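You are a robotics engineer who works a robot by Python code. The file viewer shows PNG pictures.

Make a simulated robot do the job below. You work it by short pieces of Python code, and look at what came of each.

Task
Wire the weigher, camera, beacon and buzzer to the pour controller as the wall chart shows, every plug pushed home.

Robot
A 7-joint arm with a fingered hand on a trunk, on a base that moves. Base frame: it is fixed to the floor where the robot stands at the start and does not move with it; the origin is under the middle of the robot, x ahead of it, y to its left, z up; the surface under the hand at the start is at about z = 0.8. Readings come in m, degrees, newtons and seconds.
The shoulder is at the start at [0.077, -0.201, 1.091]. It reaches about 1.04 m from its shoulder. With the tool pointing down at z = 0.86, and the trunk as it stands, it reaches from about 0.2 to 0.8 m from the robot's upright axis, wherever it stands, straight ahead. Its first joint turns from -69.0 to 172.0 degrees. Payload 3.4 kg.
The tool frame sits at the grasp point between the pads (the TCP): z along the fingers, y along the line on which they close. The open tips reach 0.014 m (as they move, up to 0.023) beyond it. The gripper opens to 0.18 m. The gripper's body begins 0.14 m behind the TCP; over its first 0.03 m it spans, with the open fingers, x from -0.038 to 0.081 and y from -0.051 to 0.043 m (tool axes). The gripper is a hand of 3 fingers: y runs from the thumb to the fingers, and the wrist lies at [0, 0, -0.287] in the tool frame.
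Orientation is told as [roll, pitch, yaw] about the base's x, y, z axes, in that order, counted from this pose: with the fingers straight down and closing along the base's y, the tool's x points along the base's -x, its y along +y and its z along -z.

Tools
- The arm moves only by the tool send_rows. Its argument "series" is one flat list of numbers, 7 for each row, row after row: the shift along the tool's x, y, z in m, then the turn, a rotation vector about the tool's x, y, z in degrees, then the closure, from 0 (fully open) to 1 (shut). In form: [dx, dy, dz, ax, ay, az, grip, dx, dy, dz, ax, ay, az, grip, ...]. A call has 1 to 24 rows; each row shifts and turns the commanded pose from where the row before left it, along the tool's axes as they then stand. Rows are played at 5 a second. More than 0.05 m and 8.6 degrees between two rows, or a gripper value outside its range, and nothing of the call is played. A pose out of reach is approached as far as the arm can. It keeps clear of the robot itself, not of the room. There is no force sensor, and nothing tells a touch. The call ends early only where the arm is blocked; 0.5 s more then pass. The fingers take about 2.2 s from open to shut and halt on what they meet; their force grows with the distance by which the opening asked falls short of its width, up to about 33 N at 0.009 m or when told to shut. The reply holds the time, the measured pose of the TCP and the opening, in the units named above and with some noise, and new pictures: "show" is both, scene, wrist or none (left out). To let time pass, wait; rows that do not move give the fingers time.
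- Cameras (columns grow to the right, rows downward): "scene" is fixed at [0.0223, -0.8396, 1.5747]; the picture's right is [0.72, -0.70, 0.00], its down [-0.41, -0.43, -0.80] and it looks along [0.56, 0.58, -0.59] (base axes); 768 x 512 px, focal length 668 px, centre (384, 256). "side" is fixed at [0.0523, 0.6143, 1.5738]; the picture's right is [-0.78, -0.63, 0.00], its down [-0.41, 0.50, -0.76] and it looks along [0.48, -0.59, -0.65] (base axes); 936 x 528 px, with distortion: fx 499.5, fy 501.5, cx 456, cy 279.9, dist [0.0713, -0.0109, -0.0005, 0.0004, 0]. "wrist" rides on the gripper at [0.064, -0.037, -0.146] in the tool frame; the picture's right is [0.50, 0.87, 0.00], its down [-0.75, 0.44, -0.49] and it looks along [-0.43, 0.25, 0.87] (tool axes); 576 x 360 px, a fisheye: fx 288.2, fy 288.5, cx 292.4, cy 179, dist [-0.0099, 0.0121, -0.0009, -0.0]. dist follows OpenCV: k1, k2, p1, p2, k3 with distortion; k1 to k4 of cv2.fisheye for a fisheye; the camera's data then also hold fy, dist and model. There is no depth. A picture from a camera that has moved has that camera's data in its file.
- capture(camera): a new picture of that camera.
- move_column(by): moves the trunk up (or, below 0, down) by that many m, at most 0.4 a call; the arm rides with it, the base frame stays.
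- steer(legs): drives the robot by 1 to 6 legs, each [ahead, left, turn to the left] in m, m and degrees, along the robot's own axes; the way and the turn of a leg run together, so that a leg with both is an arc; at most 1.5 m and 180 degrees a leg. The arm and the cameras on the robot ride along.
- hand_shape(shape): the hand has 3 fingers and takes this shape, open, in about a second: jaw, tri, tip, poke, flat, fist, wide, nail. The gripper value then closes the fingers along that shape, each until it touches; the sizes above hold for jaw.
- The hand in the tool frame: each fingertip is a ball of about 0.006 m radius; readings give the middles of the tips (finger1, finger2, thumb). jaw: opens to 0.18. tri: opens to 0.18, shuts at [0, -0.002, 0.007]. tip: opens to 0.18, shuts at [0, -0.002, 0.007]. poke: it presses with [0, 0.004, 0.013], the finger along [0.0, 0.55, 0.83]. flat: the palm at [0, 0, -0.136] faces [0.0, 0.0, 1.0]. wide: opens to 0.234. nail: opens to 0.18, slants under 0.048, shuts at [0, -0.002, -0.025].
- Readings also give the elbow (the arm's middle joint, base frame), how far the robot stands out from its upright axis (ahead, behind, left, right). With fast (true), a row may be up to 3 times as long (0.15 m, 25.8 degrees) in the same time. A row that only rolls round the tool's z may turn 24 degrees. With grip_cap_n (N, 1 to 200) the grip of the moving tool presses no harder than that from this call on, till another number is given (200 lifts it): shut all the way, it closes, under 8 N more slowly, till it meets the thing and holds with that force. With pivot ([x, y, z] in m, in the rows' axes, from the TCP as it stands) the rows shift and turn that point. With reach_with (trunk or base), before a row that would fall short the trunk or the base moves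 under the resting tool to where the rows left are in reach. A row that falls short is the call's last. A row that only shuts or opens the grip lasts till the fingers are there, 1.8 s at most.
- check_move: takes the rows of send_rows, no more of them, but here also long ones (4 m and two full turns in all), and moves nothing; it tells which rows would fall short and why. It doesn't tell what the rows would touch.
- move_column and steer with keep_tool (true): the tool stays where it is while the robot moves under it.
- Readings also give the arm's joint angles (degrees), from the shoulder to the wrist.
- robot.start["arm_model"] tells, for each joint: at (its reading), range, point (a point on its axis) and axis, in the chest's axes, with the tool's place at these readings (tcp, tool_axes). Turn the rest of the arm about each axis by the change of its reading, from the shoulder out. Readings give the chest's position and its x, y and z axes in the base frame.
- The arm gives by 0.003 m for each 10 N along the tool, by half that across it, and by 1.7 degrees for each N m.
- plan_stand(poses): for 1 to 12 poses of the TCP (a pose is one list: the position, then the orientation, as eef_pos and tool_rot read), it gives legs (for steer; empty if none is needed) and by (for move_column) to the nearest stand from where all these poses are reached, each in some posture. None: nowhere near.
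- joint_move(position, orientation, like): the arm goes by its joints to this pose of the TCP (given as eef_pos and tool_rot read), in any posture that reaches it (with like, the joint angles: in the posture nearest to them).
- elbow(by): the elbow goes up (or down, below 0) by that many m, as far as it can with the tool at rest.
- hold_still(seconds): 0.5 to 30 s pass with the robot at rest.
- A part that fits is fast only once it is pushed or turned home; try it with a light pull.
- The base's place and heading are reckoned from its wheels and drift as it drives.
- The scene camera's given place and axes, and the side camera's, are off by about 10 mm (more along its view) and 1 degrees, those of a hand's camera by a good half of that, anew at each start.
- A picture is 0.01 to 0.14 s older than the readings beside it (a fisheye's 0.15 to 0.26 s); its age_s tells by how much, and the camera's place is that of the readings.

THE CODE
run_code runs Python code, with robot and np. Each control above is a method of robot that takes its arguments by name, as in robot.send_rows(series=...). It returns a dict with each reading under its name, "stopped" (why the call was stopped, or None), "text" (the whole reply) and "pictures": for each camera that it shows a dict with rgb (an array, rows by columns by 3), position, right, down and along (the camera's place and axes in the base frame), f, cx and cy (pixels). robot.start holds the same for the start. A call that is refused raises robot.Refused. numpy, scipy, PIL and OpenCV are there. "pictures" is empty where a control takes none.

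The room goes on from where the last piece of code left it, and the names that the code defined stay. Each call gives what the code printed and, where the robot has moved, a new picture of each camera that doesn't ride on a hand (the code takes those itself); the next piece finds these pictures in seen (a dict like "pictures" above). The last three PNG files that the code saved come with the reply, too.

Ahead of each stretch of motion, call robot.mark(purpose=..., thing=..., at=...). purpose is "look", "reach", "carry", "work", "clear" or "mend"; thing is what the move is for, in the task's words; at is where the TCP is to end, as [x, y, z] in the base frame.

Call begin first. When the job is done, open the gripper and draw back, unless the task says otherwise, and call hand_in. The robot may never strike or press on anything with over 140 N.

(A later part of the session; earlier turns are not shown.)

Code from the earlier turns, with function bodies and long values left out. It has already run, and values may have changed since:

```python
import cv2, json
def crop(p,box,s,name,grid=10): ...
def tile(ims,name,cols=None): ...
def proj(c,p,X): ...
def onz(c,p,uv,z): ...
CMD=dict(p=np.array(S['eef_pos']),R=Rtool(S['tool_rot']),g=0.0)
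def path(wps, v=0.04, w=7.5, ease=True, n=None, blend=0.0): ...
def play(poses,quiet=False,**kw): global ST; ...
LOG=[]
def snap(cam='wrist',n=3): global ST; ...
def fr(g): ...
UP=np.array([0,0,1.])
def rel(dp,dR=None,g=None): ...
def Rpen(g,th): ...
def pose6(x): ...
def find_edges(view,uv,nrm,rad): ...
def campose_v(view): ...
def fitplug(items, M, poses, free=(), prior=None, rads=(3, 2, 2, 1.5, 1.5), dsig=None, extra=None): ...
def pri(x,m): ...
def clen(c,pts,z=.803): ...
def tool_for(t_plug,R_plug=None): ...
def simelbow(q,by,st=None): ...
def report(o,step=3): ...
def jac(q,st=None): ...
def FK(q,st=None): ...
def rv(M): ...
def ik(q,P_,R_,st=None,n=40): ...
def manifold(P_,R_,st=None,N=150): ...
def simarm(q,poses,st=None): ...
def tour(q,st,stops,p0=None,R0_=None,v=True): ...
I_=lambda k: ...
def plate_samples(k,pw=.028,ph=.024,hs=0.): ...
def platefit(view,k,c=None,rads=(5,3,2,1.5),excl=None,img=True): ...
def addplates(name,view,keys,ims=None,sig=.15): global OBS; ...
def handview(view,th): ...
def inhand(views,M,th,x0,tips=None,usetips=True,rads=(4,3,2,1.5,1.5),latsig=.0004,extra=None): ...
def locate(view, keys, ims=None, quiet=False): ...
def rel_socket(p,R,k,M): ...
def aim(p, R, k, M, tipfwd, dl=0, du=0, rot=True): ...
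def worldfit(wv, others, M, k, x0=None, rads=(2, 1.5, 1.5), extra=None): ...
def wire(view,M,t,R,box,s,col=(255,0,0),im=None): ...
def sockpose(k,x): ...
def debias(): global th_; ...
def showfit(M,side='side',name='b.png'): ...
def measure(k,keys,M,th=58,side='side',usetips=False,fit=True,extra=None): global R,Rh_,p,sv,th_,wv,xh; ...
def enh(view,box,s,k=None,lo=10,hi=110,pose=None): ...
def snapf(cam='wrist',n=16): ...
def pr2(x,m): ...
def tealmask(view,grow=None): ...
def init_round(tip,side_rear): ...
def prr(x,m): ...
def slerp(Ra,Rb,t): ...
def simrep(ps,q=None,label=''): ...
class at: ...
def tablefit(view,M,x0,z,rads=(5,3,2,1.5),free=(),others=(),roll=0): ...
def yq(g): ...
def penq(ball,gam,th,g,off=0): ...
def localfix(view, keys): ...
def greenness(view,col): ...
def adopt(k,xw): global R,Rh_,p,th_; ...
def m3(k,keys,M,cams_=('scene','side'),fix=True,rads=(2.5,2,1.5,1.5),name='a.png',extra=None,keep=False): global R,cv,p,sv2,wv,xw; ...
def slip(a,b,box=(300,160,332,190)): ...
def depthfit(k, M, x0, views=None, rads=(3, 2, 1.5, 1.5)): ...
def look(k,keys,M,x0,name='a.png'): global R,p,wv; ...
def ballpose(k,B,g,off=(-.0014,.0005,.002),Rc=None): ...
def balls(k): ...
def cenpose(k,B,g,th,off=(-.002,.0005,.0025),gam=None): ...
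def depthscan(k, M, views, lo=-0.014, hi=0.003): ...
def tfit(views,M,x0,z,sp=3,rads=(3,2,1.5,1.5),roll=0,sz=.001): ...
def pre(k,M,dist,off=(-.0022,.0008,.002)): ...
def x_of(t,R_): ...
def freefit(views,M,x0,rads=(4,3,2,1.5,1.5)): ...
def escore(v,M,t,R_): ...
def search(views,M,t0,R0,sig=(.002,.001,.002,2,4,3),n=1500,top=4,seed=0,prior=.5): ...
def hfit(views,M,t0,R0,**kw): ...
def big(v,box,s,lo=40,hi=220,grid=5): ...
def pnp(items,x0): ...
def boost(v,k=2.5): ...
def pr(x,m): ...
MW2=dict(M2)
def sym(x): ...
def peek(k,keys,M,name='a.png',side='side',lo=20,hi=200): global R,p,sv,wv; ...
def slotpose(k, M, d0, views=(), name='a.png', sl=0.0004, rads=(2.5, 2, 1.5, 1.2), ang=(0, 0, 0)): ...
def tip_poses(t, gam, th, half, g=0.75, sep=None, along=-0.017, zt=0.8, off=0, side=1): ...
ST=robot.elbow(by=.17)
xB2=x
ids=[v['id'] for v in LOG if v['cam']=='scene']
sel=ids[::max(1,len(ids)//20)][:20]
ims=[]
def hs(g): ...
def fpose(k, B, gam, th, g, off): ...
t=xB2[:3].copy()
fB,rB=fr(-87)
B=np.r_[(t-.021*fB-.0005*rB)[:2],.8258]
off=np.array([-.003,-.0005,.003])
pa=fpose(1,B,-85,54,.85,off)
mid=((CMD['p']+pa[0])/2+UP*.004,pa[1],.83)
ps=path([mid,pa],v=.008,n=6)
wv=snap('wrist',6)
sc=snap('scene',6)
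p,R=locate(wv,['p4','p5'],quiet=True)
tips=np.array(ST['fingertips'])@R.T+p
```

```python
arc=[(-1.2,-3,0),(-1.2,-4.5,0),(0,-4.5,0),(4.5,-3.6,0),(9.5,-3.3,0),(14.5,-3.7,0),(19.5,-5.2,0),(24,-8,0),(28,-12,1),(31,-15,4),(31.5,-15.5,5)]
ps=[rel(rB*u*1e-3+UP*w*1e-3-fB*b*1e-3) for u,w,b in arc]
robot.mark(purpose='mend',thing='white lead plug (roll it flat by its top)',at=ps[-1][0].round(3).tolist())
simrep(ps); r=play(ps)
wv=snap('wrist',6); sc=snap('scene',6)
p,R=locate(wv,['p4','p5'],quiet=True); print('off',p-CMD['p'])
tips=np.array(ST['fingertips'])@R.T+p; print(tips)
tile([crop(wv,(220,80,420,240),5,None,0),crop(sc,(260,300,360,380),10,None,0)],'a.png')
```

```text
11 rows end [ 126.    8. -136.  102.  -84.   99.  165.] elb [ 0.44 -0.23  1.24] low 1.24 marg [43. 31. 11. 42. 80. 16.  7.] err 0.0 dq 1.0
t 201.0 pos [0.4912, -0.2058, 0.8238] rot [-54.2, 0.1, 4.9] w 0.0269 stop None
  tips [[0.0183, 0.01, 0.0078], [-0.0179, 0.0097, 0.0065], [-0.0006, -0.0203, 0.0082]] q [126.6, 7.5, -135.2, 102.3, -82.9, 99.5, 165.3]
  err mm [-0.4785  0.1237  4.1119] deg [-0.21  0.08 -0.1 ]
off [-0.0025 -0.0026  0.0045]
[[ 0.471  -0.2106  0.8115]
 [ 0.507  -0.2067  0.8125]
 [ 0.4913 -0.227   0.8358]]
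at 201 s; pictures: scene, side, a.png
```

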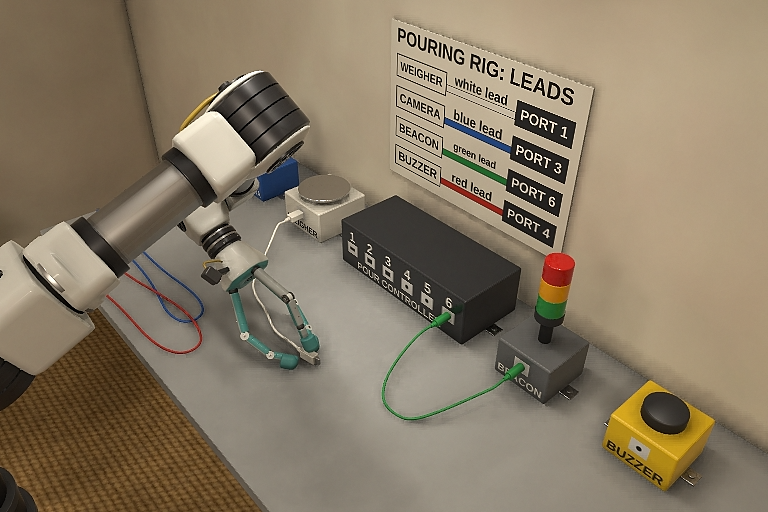

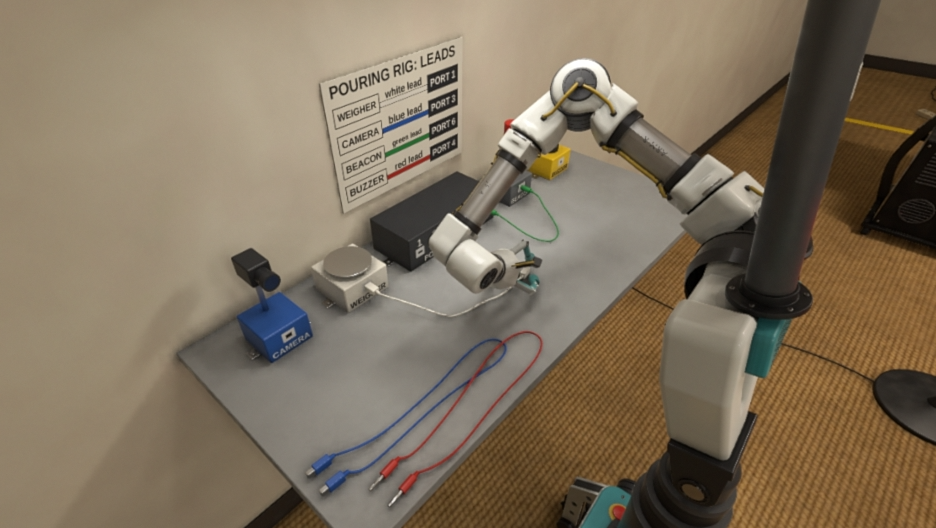

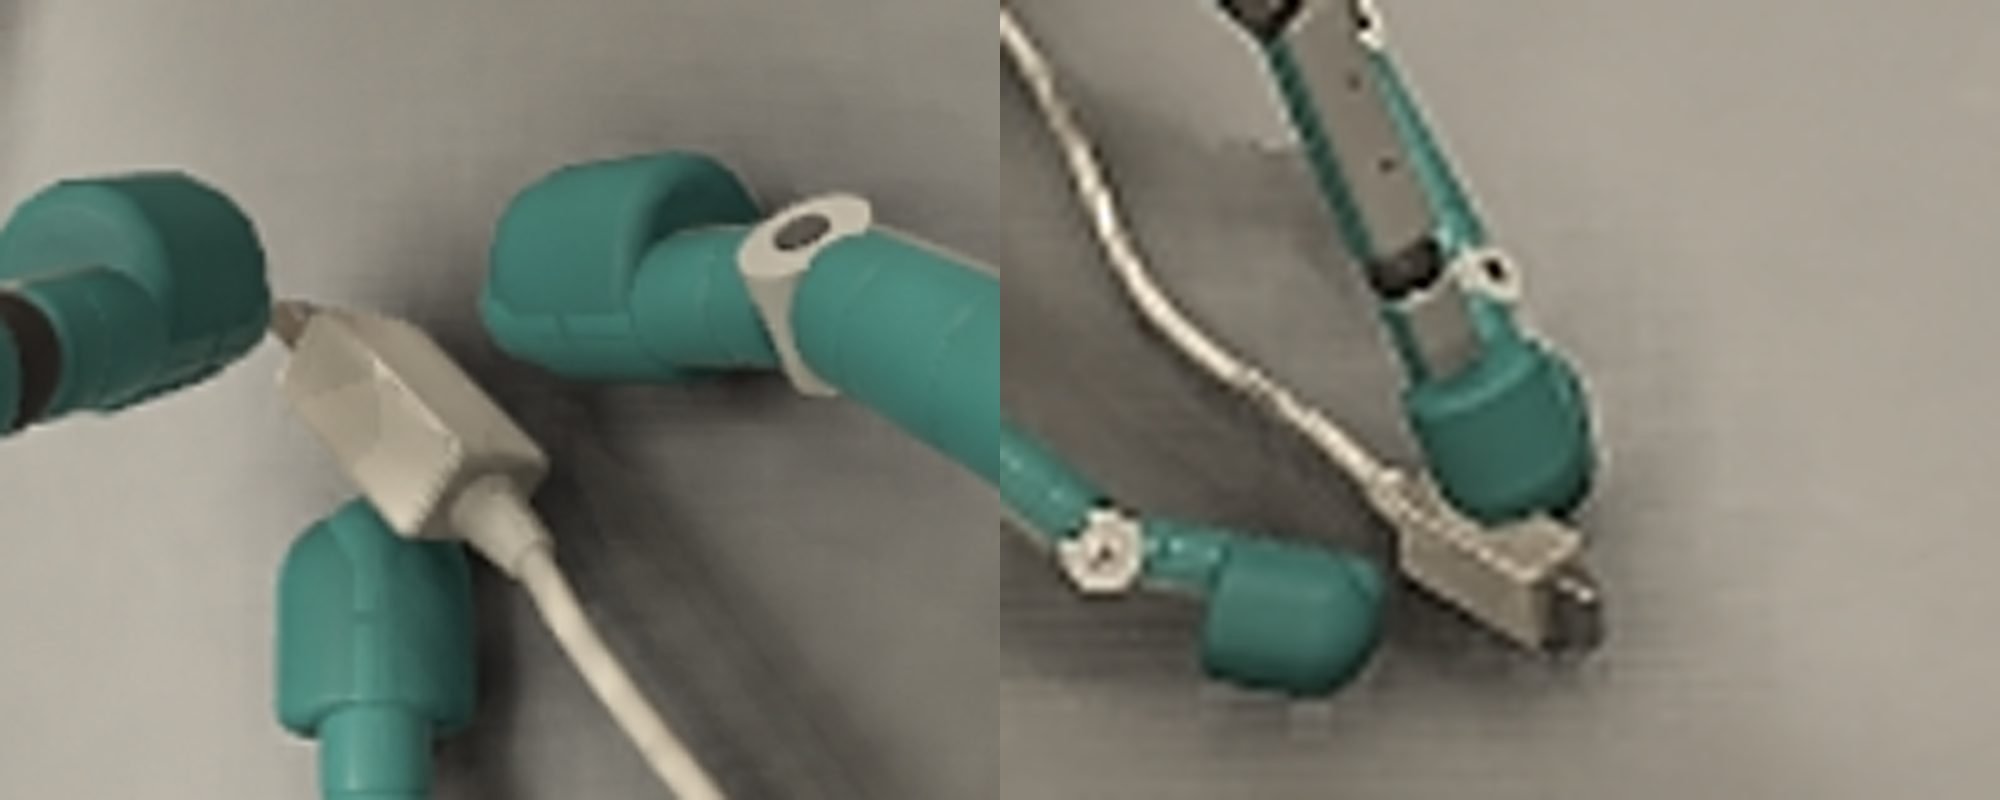

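```python
localfix(sc,['p1','p2','p4'])
t0,R0_=pose6([0.497,-0.2313,0.8087,-85,0,90])
x,ims=hfit([boost(wv),boost(sc,1.5)],MW2,t0,R0_,sig=(.002,.002,.001,4,2,10)); xB3=x
# cable path on the table from the scene picture
im=crop(sc,(240,260,340,380),8,None,10)
tile(ims+[im],'a.png')
for th in (54,40,27,13):
    pa=penq((0.485,-0.187,0.812),-85,th,.77,off); print(th,end=' '); simrep(path([pa]))
```

```text
scene p1 [0.13 0.16] 92
   scene p2 [0.11 0.06] 92
   scene p4 [0.1  0.02] 92
  scores [5717, 5713, 5631, 5624, 5608, 5599, 5586, 5528]
  plug [  0.4974  -0.2293   0.8079 -83.0966  -2.2452  93.1588] sd [0.15 0.19 0.24] [0.4 0.6 0.4]
54  1 rows end [ 126.    6. -134.  101.  -82.  100.  165.] elb [ 0.44 -0.22  1.24] low 1.24 marg [44. 29. 13. 43. 82. 15.  7.] err 0.0 dq 0
40  4 rows end [ 130.   18. -131.  107.  -83.   92.  161.] elb [ 0.42 -0.29  1.25] low 1.24 marg [40. 32. 12. 37. 80. 17.  8.] err 0.0 dq 3.0
27  6 rows end [ 132.   29. -129.  110.  -83.   85.  156.] elb [ 0.39 -0.36  1.25] low 1.24 marg [38. 32. 12. 34. 80. 17.  8.] err 0.0 dq 5.0
13  8 rows end [ 132.   42. -128.  112.  -81.   78.  147.] elb [ 0.35 -0.44  1.23] low 1.23 marg [38. 33. 12. 32. 80. 17.  8.] err 0.0 dq 6.0
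at 201 s; pictures: none, as the robot has not moved
```

```python
tile(ims,'a.png'); crop(sc,(240,260,340,380),9,'b.png',10)
for uv in [(302,352),(290,340),(283,335),(275,330),(270,320),(262,303),(256,290)]:
    print(uv,onz('scene',sc,uv,.804).round(4))
```

```text
(302, 352) [ 0.4952 -0.1972  0.804 ]
(290, 340) [ 0.499 -0.161  0.804]
(283, 335) [ 0.4981 -0.1431  0.804 ]
(275, 330) [ 0.4961 -0.1237  0.804 ]
(270, 320) [ 0.5055 -0.0971  0.804 ]
(262, 303) [ 0.523  -0.0504  0.804 ]
(256, 290) [ 0.5373 -0.0128  0.804 ]
at 201 s; pictures: a.png, b.png
```

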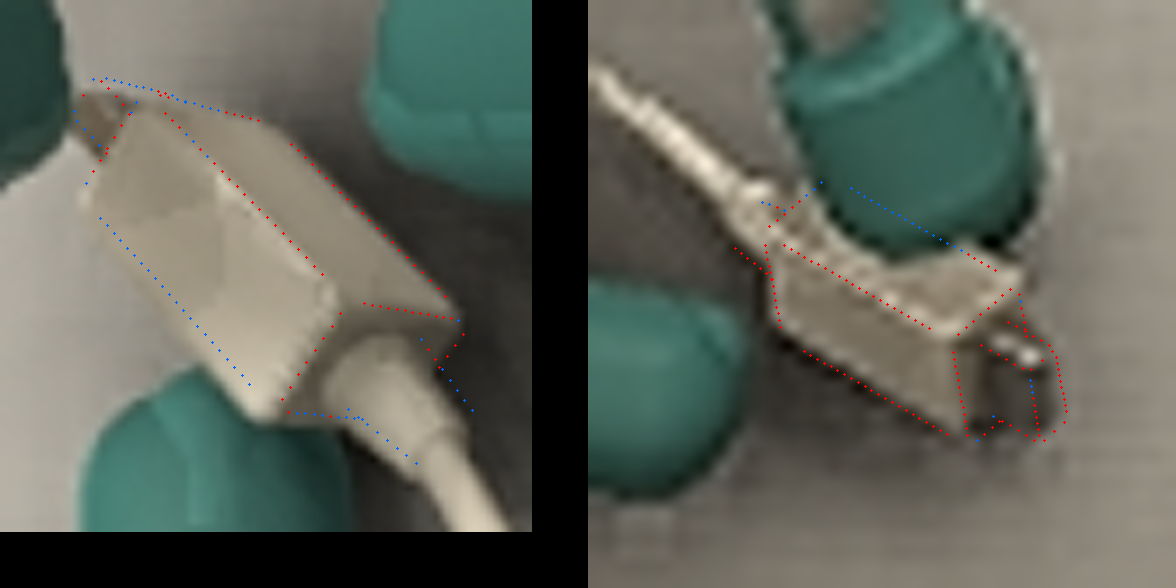

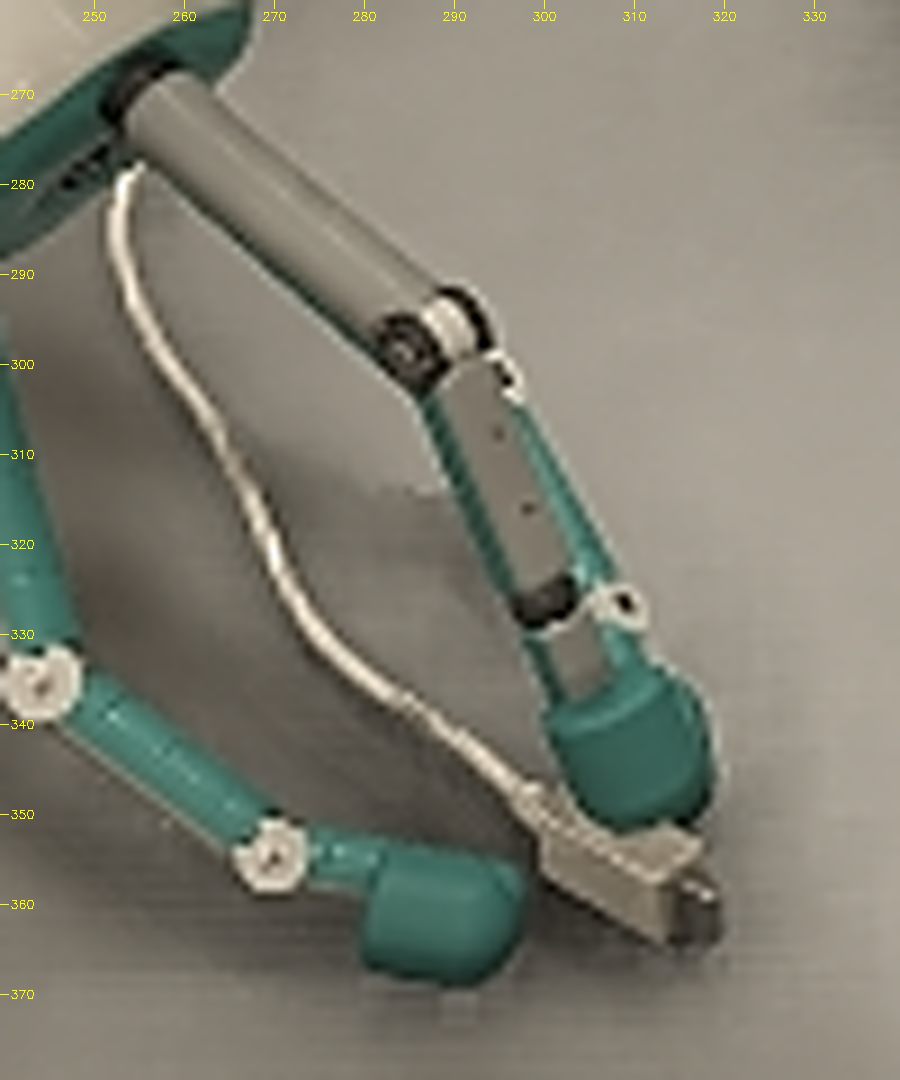

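```python
def thpose(B,gam,th,g,off):
    Rc=Rpen(gam,th); return (np.array(B)-Rc@np.array([-.0003,-(.006+.09*(1-g)),.0078])-off,Rc,g)
t=xB3[:3].copy(); fB,rB=fr(-83.5); Z0=.7998
def PB(back,u,w): return np.r_[(t-back*1e-3*fB-u*1e-3*rB)[:2],Z0+w*1e-3]   # u: left of the plug's axis
off=np.array([-.0025,-.001,.0035])
w1=thpose(PB(10,-13,29),-87,32,.80,off); w2=thpose(PB(16,-14.5,16.5),-90,12,.77,off)
robot.mark(purpose='mend',thing='white lead plug (roll it flat with the thumb)',at=w2[0].round(3).tolist())
ps=path([w1,w2],v=.02,w=6.5); simrep(ps)
for q in ps:
    tp=np.array([[hs(q[2]),yq(q[2]),.007],[-hs(q[2]),yq(q[2]),.007],[0,-(.006+.09*(1-q[2])),.0078]])@q[1].T+q[0]+off
    print([( round(-(a-t)@fB*1e3),round(-(a-t)@rB*1e3,1),round((a[2]-Z0)*1e3,1)) for a in tp])
```

```text
9 rows end [ 131.   41. -127.  112.  -80.   78.  153.] elb [ 0.35 -0.43  1.23] low 1.23 marg [39. 32. 12. 32. 80. 17.  7.] err 0.0 dq 5.0
[(26, np.float64(-24.1), np.float64(10.5)), (25, np.float64(11.7), np.float64(10.5)), (6, np.float64(-6.8), np.float64(34.2))]
[(30, np.float64(-26.0), np.float64(10.1)), (28, np.float64(11.3), np.float64(10.2)), (7, np.float64(-8.2), np.float64(33.3))]
[(35, np.float64(-28.5), np.float64(9.9)), (33, np.float64(10.8), np.float64(9.9)), (8, np.float64(-10.1), np.float64(31.9))]
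[(40, np.float64(-31.1), np.float64(9.9)), (38, np.float64(10.3), np.float64(9.9)), (9, np.float64(-12.0), np.float64(30.3))]
[(45, np.float64(-32.8), np.float64(9.8)), (42, np.float64(10.3), np.float64(9.8)), (11, np.float64(-13.4), np.float64(27.9))]
[(49, np.float64(-33.2), np.float64(9.2)), (46, np.float64(11.3), np.float64(9.3)), (12, np.float64(-13.9), np.float64(24.4))]
[(54, np.float64(-33.5), np.float64(8.8)), (50, np.float64(12.3), np.float64(8.9)), (14, np.float64(-14.3), np.float64(20.7))]
[(57, np.float64(-33.7), np.float64(8.7)), (52, np.float64(13.0), np.float64(8.7)), (15, np.float64(-14.6), np.float64(17.9))]
[(59, np.float64(-33.8), np.float64(8.7)), (54, np.float64(13.4), np.float64(8.7)), (16, np.float64(-14.8), np.float64(16.5))]
at 201 s; pictures: none, as the robot has not moved
```

```python
w1=thpose(PB(10,-12.5,31),-87,32,.765,off); w2=thpose(PB(16,-14.5,16),-90,12,.765,off)
ps=path([w1,w2],v=.02,w=6.5); ps=[(a,b,min(g_,.80 if i==0 else .78 if i==1 else .765)) for i,(a,b,g_) in enumerate(ps)]
r=play(ps)
def stat(keys=('p4','p5'),fit=True,x0=None,sig=(.002,.002,.001,4,2,15),name='a.png',M=None):
    global wv,sc,p,R,tips
    wv=snap('wrist',6); sc=snap('scene',6)
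    p,R=locate(wv,list(keys),quiet=True); print('off',p-CMD['p'])
    tips=np.array(ST['fingertips'])@R.T+p
    print('tips (back,left,up)',[(round(float(-(a-t)@fB*1e3),1),round(float(-(a-t)@rB*1e3),1),round(float(a[2]-Z0)*1e3,1)) for a in tips])
    u=proj('scene',sc,t)[0].astype(int)
    tile([crop(wv,(200,70,420,250),4,None,0),crop(sc,(u[0]-55,u[1]-50,u[0]+35,u[1]+22),10,None,0)],name)
stat(('p3','p4'))
```

```text
t 203.4 pos [0.4819, -0.1852, 0.8178] rot [-12.0, 0.2, -0.2] w 0.0413 stop None
  tips [[0.0237, 0.013, 0.0065], [-0.0235, 0.0133, 0.007], [0.0005, -0.0279, 0.0084]] q [132.2, 40.1, -126.3, 112.9, -78.9, 78.9, 153.8]
  err mm [-1.4785  0.6958  3.5153] deg [ 0.   0.2 -0.2]
off [-0.0024  0.0004  0.0024]
tips (back,left,up) [(59.5, -33.6, 8.0), (54.1, 13.3, 7.2), (16.6, -15.3, 14.5)]
at 203 s; pictures: scene, side, a.png
```

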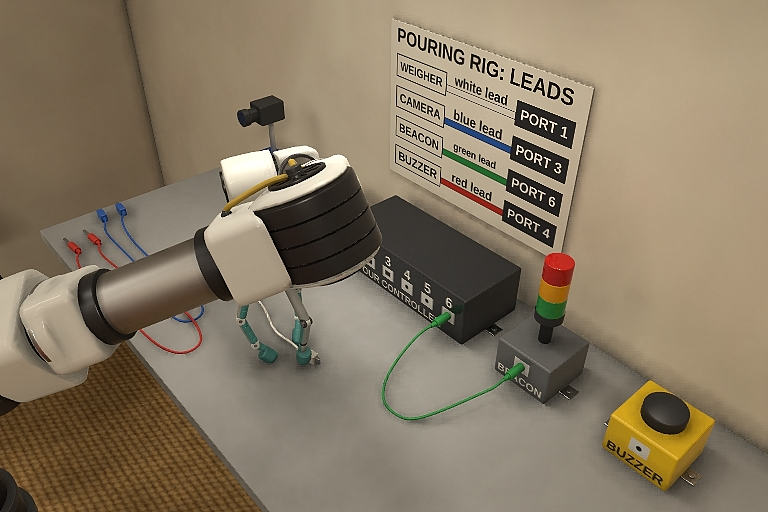

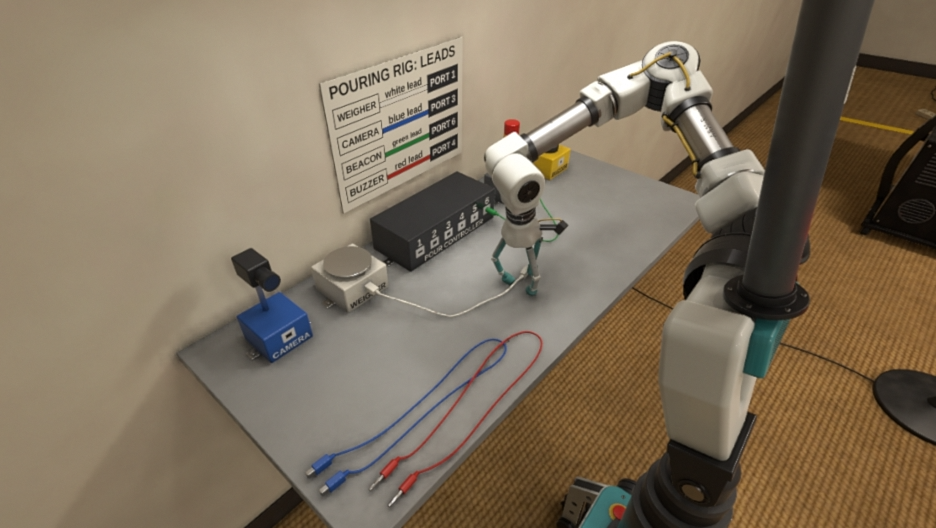

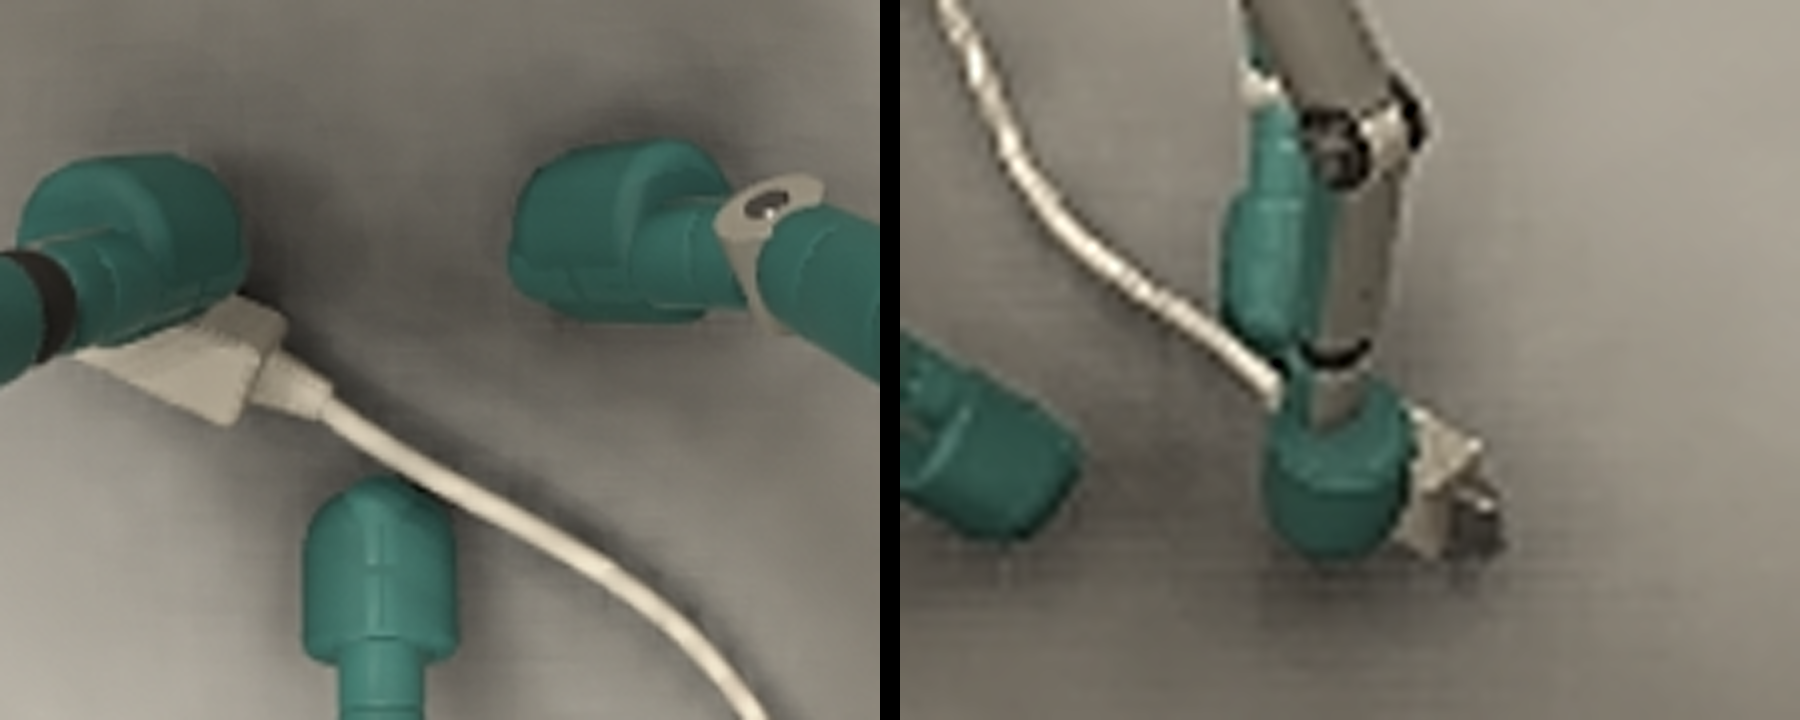

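```python
C0=CMD['p'].copy()
def arcp(du,dw,db=0): return (C0-rB*du*1e-3+UP*dw*1e-3-fB*db*1e-3,CMD['R'],CMD['g'])
ps=[arcp(*a) for a in [(3.5,1),(6.5,3.3),(9.5,5.4),(13.8,7),(18,6.4)]]
r=play(ps); stat(('p3','p4'))
```

```text
t 204.9 pos [0.5001, -0.1845, 0.8253] rot [-12.0, 0.3, -0.2] w 0.0416 stop None
  tips [[0.0243, 0.0139, 0.0067], [-0.0235, 0.0133, 0.007], [0.0005, -0.0279, 0.0084]] q [131.7, 38.8, -126.1, 109.1, -77.8, 79.3, 151.2]
  err mm [-1.1628 -0.6419  4.6153] deg [ 0.   0.3 -0.2]
off [-0.0011  0.0001  0.003 ]
tips (back,left,up) [(59.9, -14.8, 14.5), (53.6, 32.6, 14.1), (16.2, 4.0, 21.5)]
at 205 s; pictures: scene, side, a.png
```

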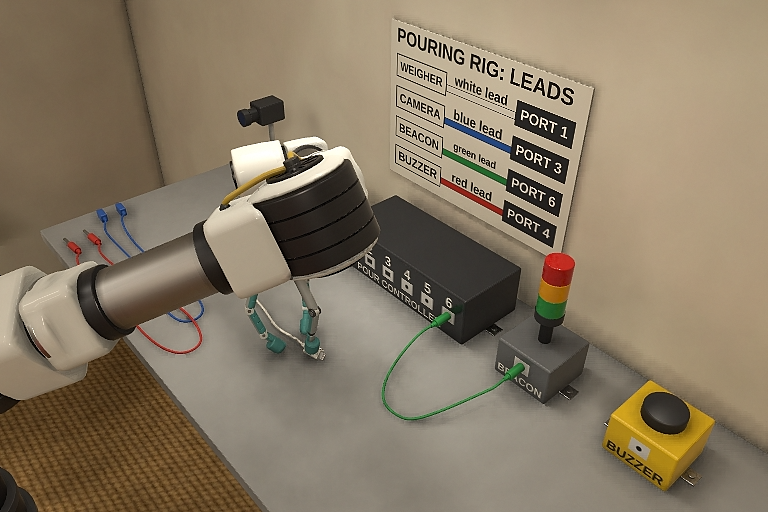

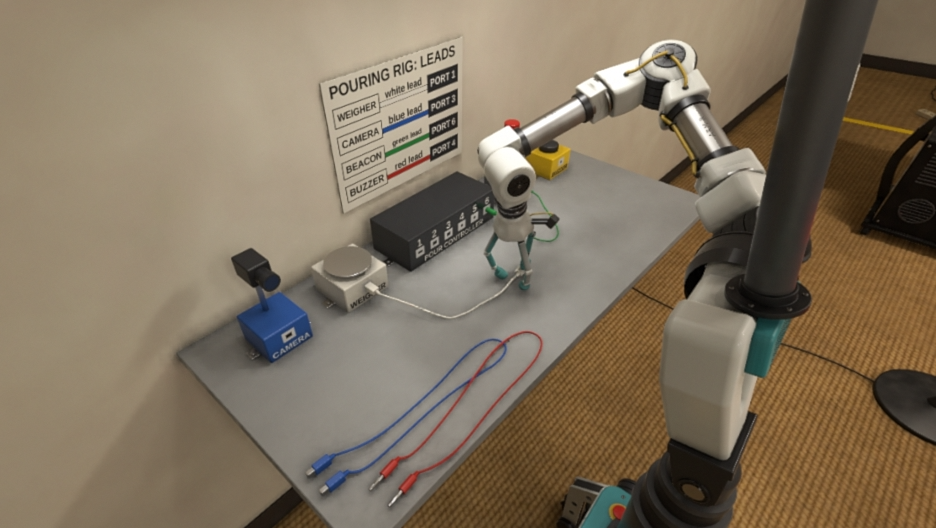

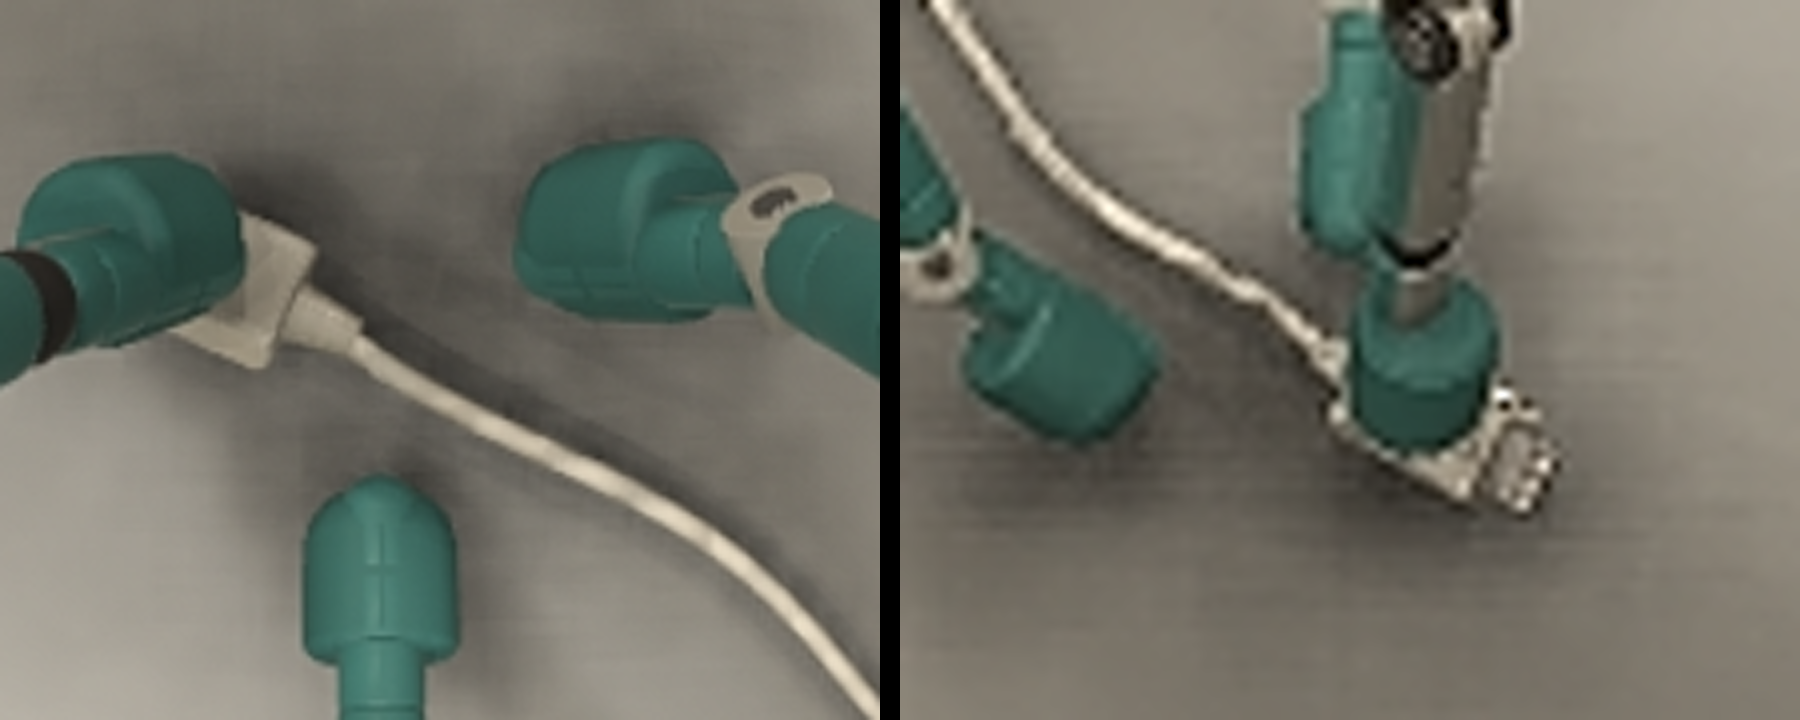

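```python
localfix(sc,['p3','p4','p5'])
t0,R0_=pose6([0.5055,-0.2285,0.8105,-83,0,45])
x,ims=hfit([boost(wv),boost(sc,1.5)],MW2,t0,R0_,sig=(.002,.002,.001,3,2,12)); tile(ims,'a.png')
tt,RR=pose6(x); print('thumb in plug frame',((tips[2]-tt)@RR*1e3).round(1),'axis left',-(tt-t)@rB)
```

```text
scene p3 [0.21 0.1 ] 92
   scene p4 [0.1  0.02] 92
   scene p5 [0.24 0.12] 92
  scores [4282, 4278, 4161, 4150, 4066, 4058, 4037, 3998]
  plug [  0.5081  -0.229    0.8115 -84.4493  -4.8311  42.1804] sd [0.24 0.1  0.35] [0.5 1.  2. ]
thumb in plug frame [-16.    2.4  13. ] axis left 0.01067991027404103
at 205 s; pictures: a.png
```

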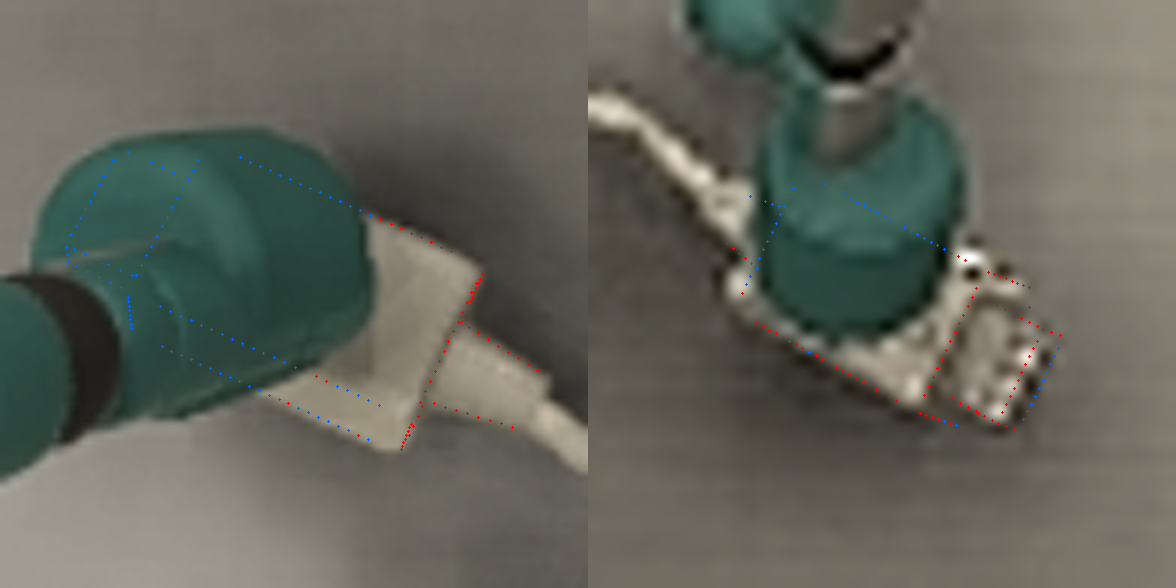

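```python
C0=CMD['p'].copy()
ps=[arcp(*a) for a in [(3.7,-1.2),(7.3,-2.8),(10.6,-4.6),(11.3,-5.2)]]
r=play(ps); stat(('p3','p4'),name='b.png'); localfix(sc,['p3','p4','p5'])
t0,R0_=pose6([0.514,-0.228,0.806,-84,0,5])
x,ims=hfit([boost(wv),boost(sc,1.5)],MW2,t0,R0_,sig=(.002,.002,.001,3,2,10)); tile(ims,'a.png')
tt,RR=pose6(x); print('thumb in plug frame',((tips[2]-tt)@RR*1e3).round(1),'axis left',-(tt-t)@rB)
```

```text
t 206.2 pos [0.5107, -0.1833, 0.8215] rot [-12.1, 0.3, -0.3] w 0.0421 stop None
  tips [[0.0243, 0.0139, 0.0067], [-0.0235, 0.0133, 0.007], [0.0005, -0.0279, 0.0084]] q [130.6, 38.1, -126.0, 107.0, -78.0, 79.2, 150.1]
  err mm [-1.7902 -0.7211  6.0153] deg [-0.1  0.3 -0.3]
off [-0.0012 -0.0013  0.0036]
tips (back,left,up) [(58.6, -3.8, 9.9), (52.3, 43.6, 9.5), (14.9, 14.9, 16.9)]
   scene p3 [0.2  0.09] 92
   scene p4 [0.1  0.01] 92
   scene p5 [0.24 0.12] 92
  scores [4238, 4207, 4146, 4146, 4143, 4130, 4122, 4117]
  plug [  0.515   -0.2283   0.8076 -84.4021  -2.1566   3.2985] sd [0.23 0.12 0.32] [0.5 0.9 1.1]
thumb in plug frame [-15.4  -2.3   9.9] axis left 0.017599139978443912
at 206 s; pictures: scene, side, b.png, a.png
```

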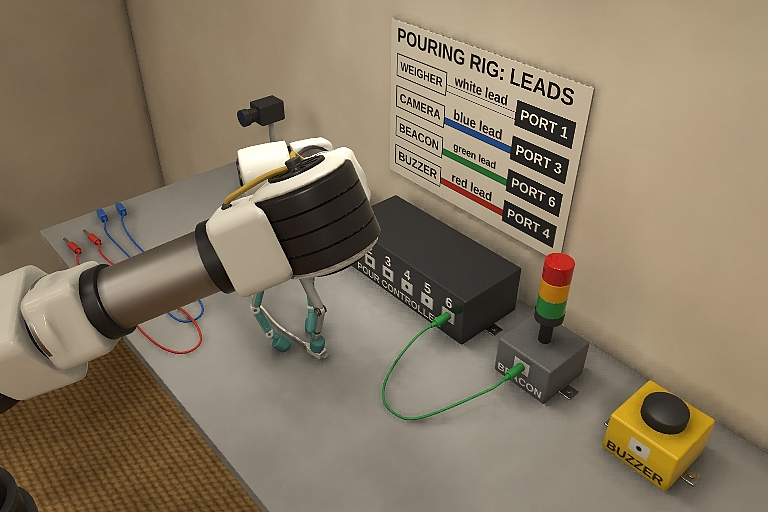

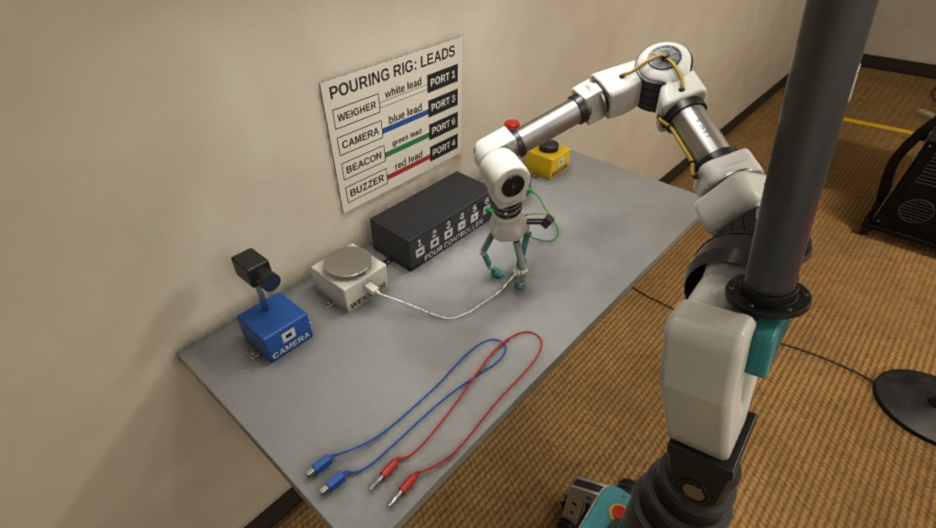

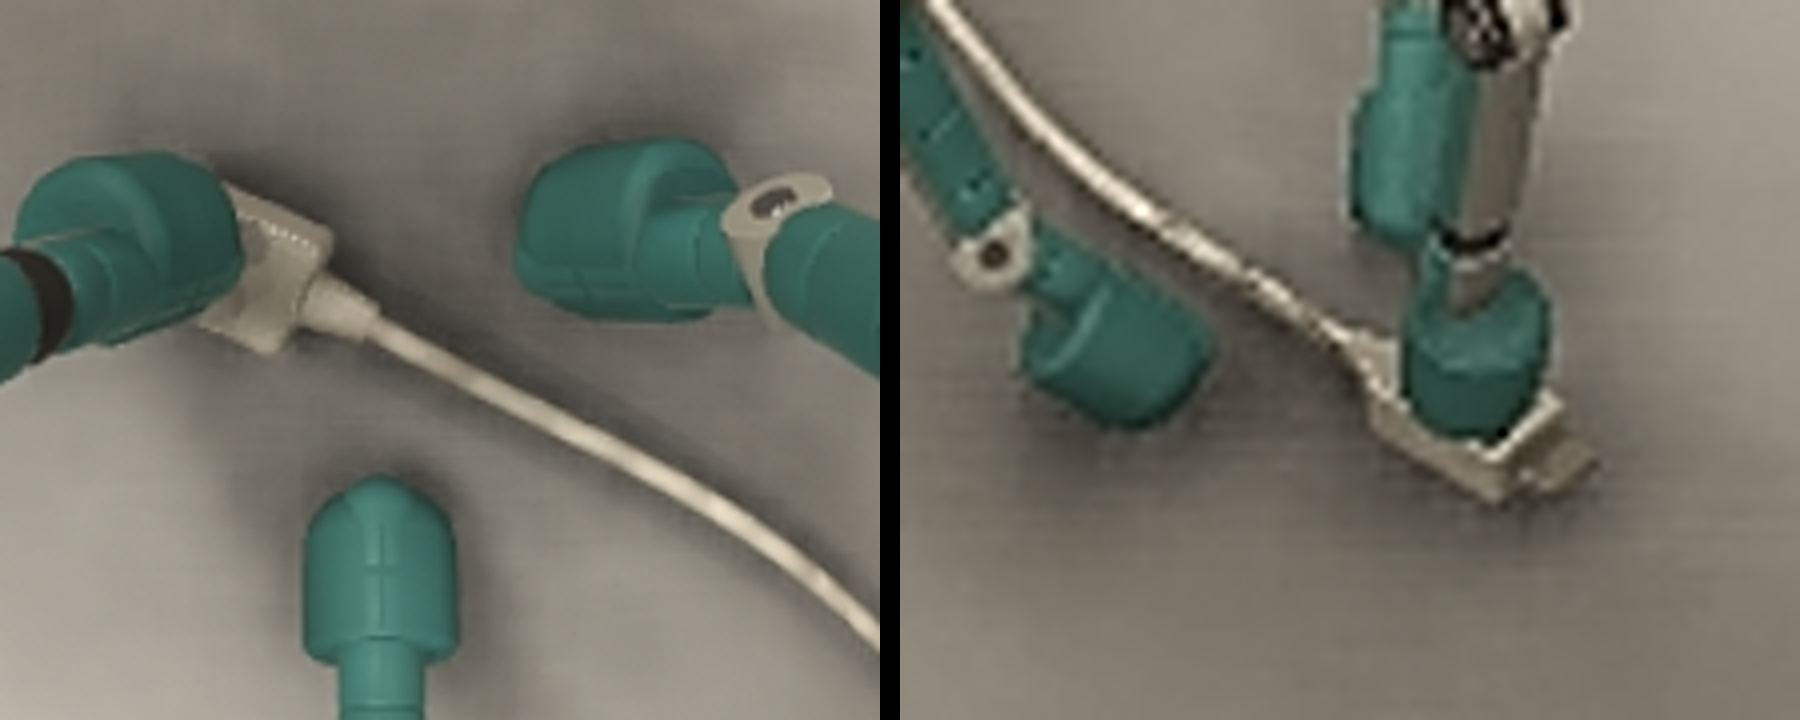

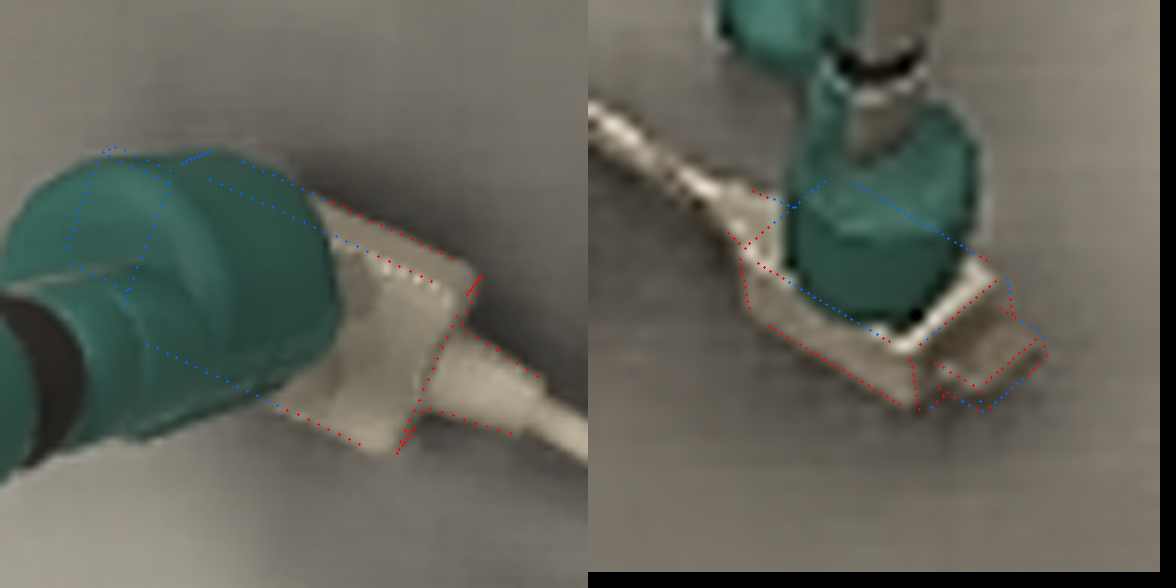

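```python
t=np.array([0.5147,-0.2282,0.8056]); fB,rB=fr(-84.4)
off=np.array([-.0015,-.0005,.0025])
print((thpose(PB(15,-2.5,16.9),-90,12,.765,off)[0]-CMD['p'])*1e3)
w0=rel(UP*.003)
w1=thpose(PB(9,-.5,19.7),-86,17,.82,off); w2=thpose(PB(3,0,19.7),-84.4,24,.855,off)
robot.mark(purpose='reach',thing='white lead plug',at=w2[0].round(3).tolist())
with at(w0): ps=[w0]+path([w1,w2],n=6)
simrep(ps)
def tipsim(ps):
    for q in ps:
        tp=np.array([[hs(q[2]),yq(q[2]),.007],[-hs(q[2]),yq(q[2]),.007],[0,-(.006+.09*(1-q[2])),.0078]])@q[1].T+q[0]+off
        print([( round(-(a-t)@fB*1e3),round(float(-(a-t)@rB)*1e3,1),round(float(a[2]-Z0)*1e3,1)) for a in tp])
tipsim(ps)
r=play(ps); stat(('p3','p4'),name='b.png'); localfix(sc,['p3','p4','p5'])
t0,R0_=pose6([0.515,-0.228,0.806,-84,0,5])
x,ims=hfit([boost(wv),boost(sc,1.5)],MW2,t0,R0_,sig=(.002,.002,.001,3,2,10)); tile(ims,'a.png')
tt,RR=pose6(x); print('tips in plug frame',((tips-tt)@RR*1e3).round(1))
```

```text
[-0.542  -2.2582  0.7   ]
 7 rows end [ 131.   32. -129.  107.  -83.   84.  150.] elb [ 0.38 -0.38  1.24] low 1.23 marg [39. 55. 18. 37. 81. 31. 22.] err 0.0 dq 2.0
[(61, -22.0, 11.2), (56, 26.0, 11.2), (17, -2.0, 19.2)]
[(57, -21.6, 11.0), (53, 24.9, 11.1), (16, -1.8, 19.3)]
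[(51, -20.8, 10.7), (48, 22.6, 10.7), (13, -1.3, 19.6)]
[(42, -19.6, 10.3), (41, 19.8, 10.3), (9, -0.8, 19.7)]
[(36, -18.6, 9.4), (36, 18.4, 9.4), (6, -0.5, 19.8)]
[(32, -17.8, 8.7), (32, 17.3, 8.8), (4, -0.4, 19.7)]
[(30, -17.5, 8.5), (30, 16.9, 8.5), (3, -0.3, 19.7)]
t 208.2 pos [0.5114, -0.204, 0.8204] rot [-23.8, 0.1, 5.4] w 0.0268 stop None
  tips [[0.0172, 0.0095, 0.0075], [-0.0175, 0.0103, 0.0066], [0.0001, -0.0206, 0.0073]] q [130.1, 32.2, -127.1, 107.5, -83.6, 85.2, 150.9]
  err mm [-2.2009  0.2662  4.0227] deg [ 0.19  0.12 -0.2 ]
off [-0.0023 -0.0007  0.0026]
tips (back,left,up) [(29.1, -18.3, 8.5), (30.1, 16.4, 9.0), (1.6, -1.3, 20.8)]
   scene p3 [0.2 0.1] 92
   scene p4 [0.11 0.02] 92
   scene p5 [0.23 0.11] 92
  scores [4871, 4864, 4822, 4770, 4754, 4719, 4636, 4619]
  plug [  0.5123  -0.2296   0.8095 -86.0353   1.4376  11.4395] sd [0.16 0.12 0.35] [0.4 0.8 0.8]
tips in plug frame [[-29.8 -16.8   1.4]
 [-31.7  17.3  -5. ]
 [ -3.1   3.3  10.6]]
at 208 s; pictures: scene, side, b.png, a.png
```

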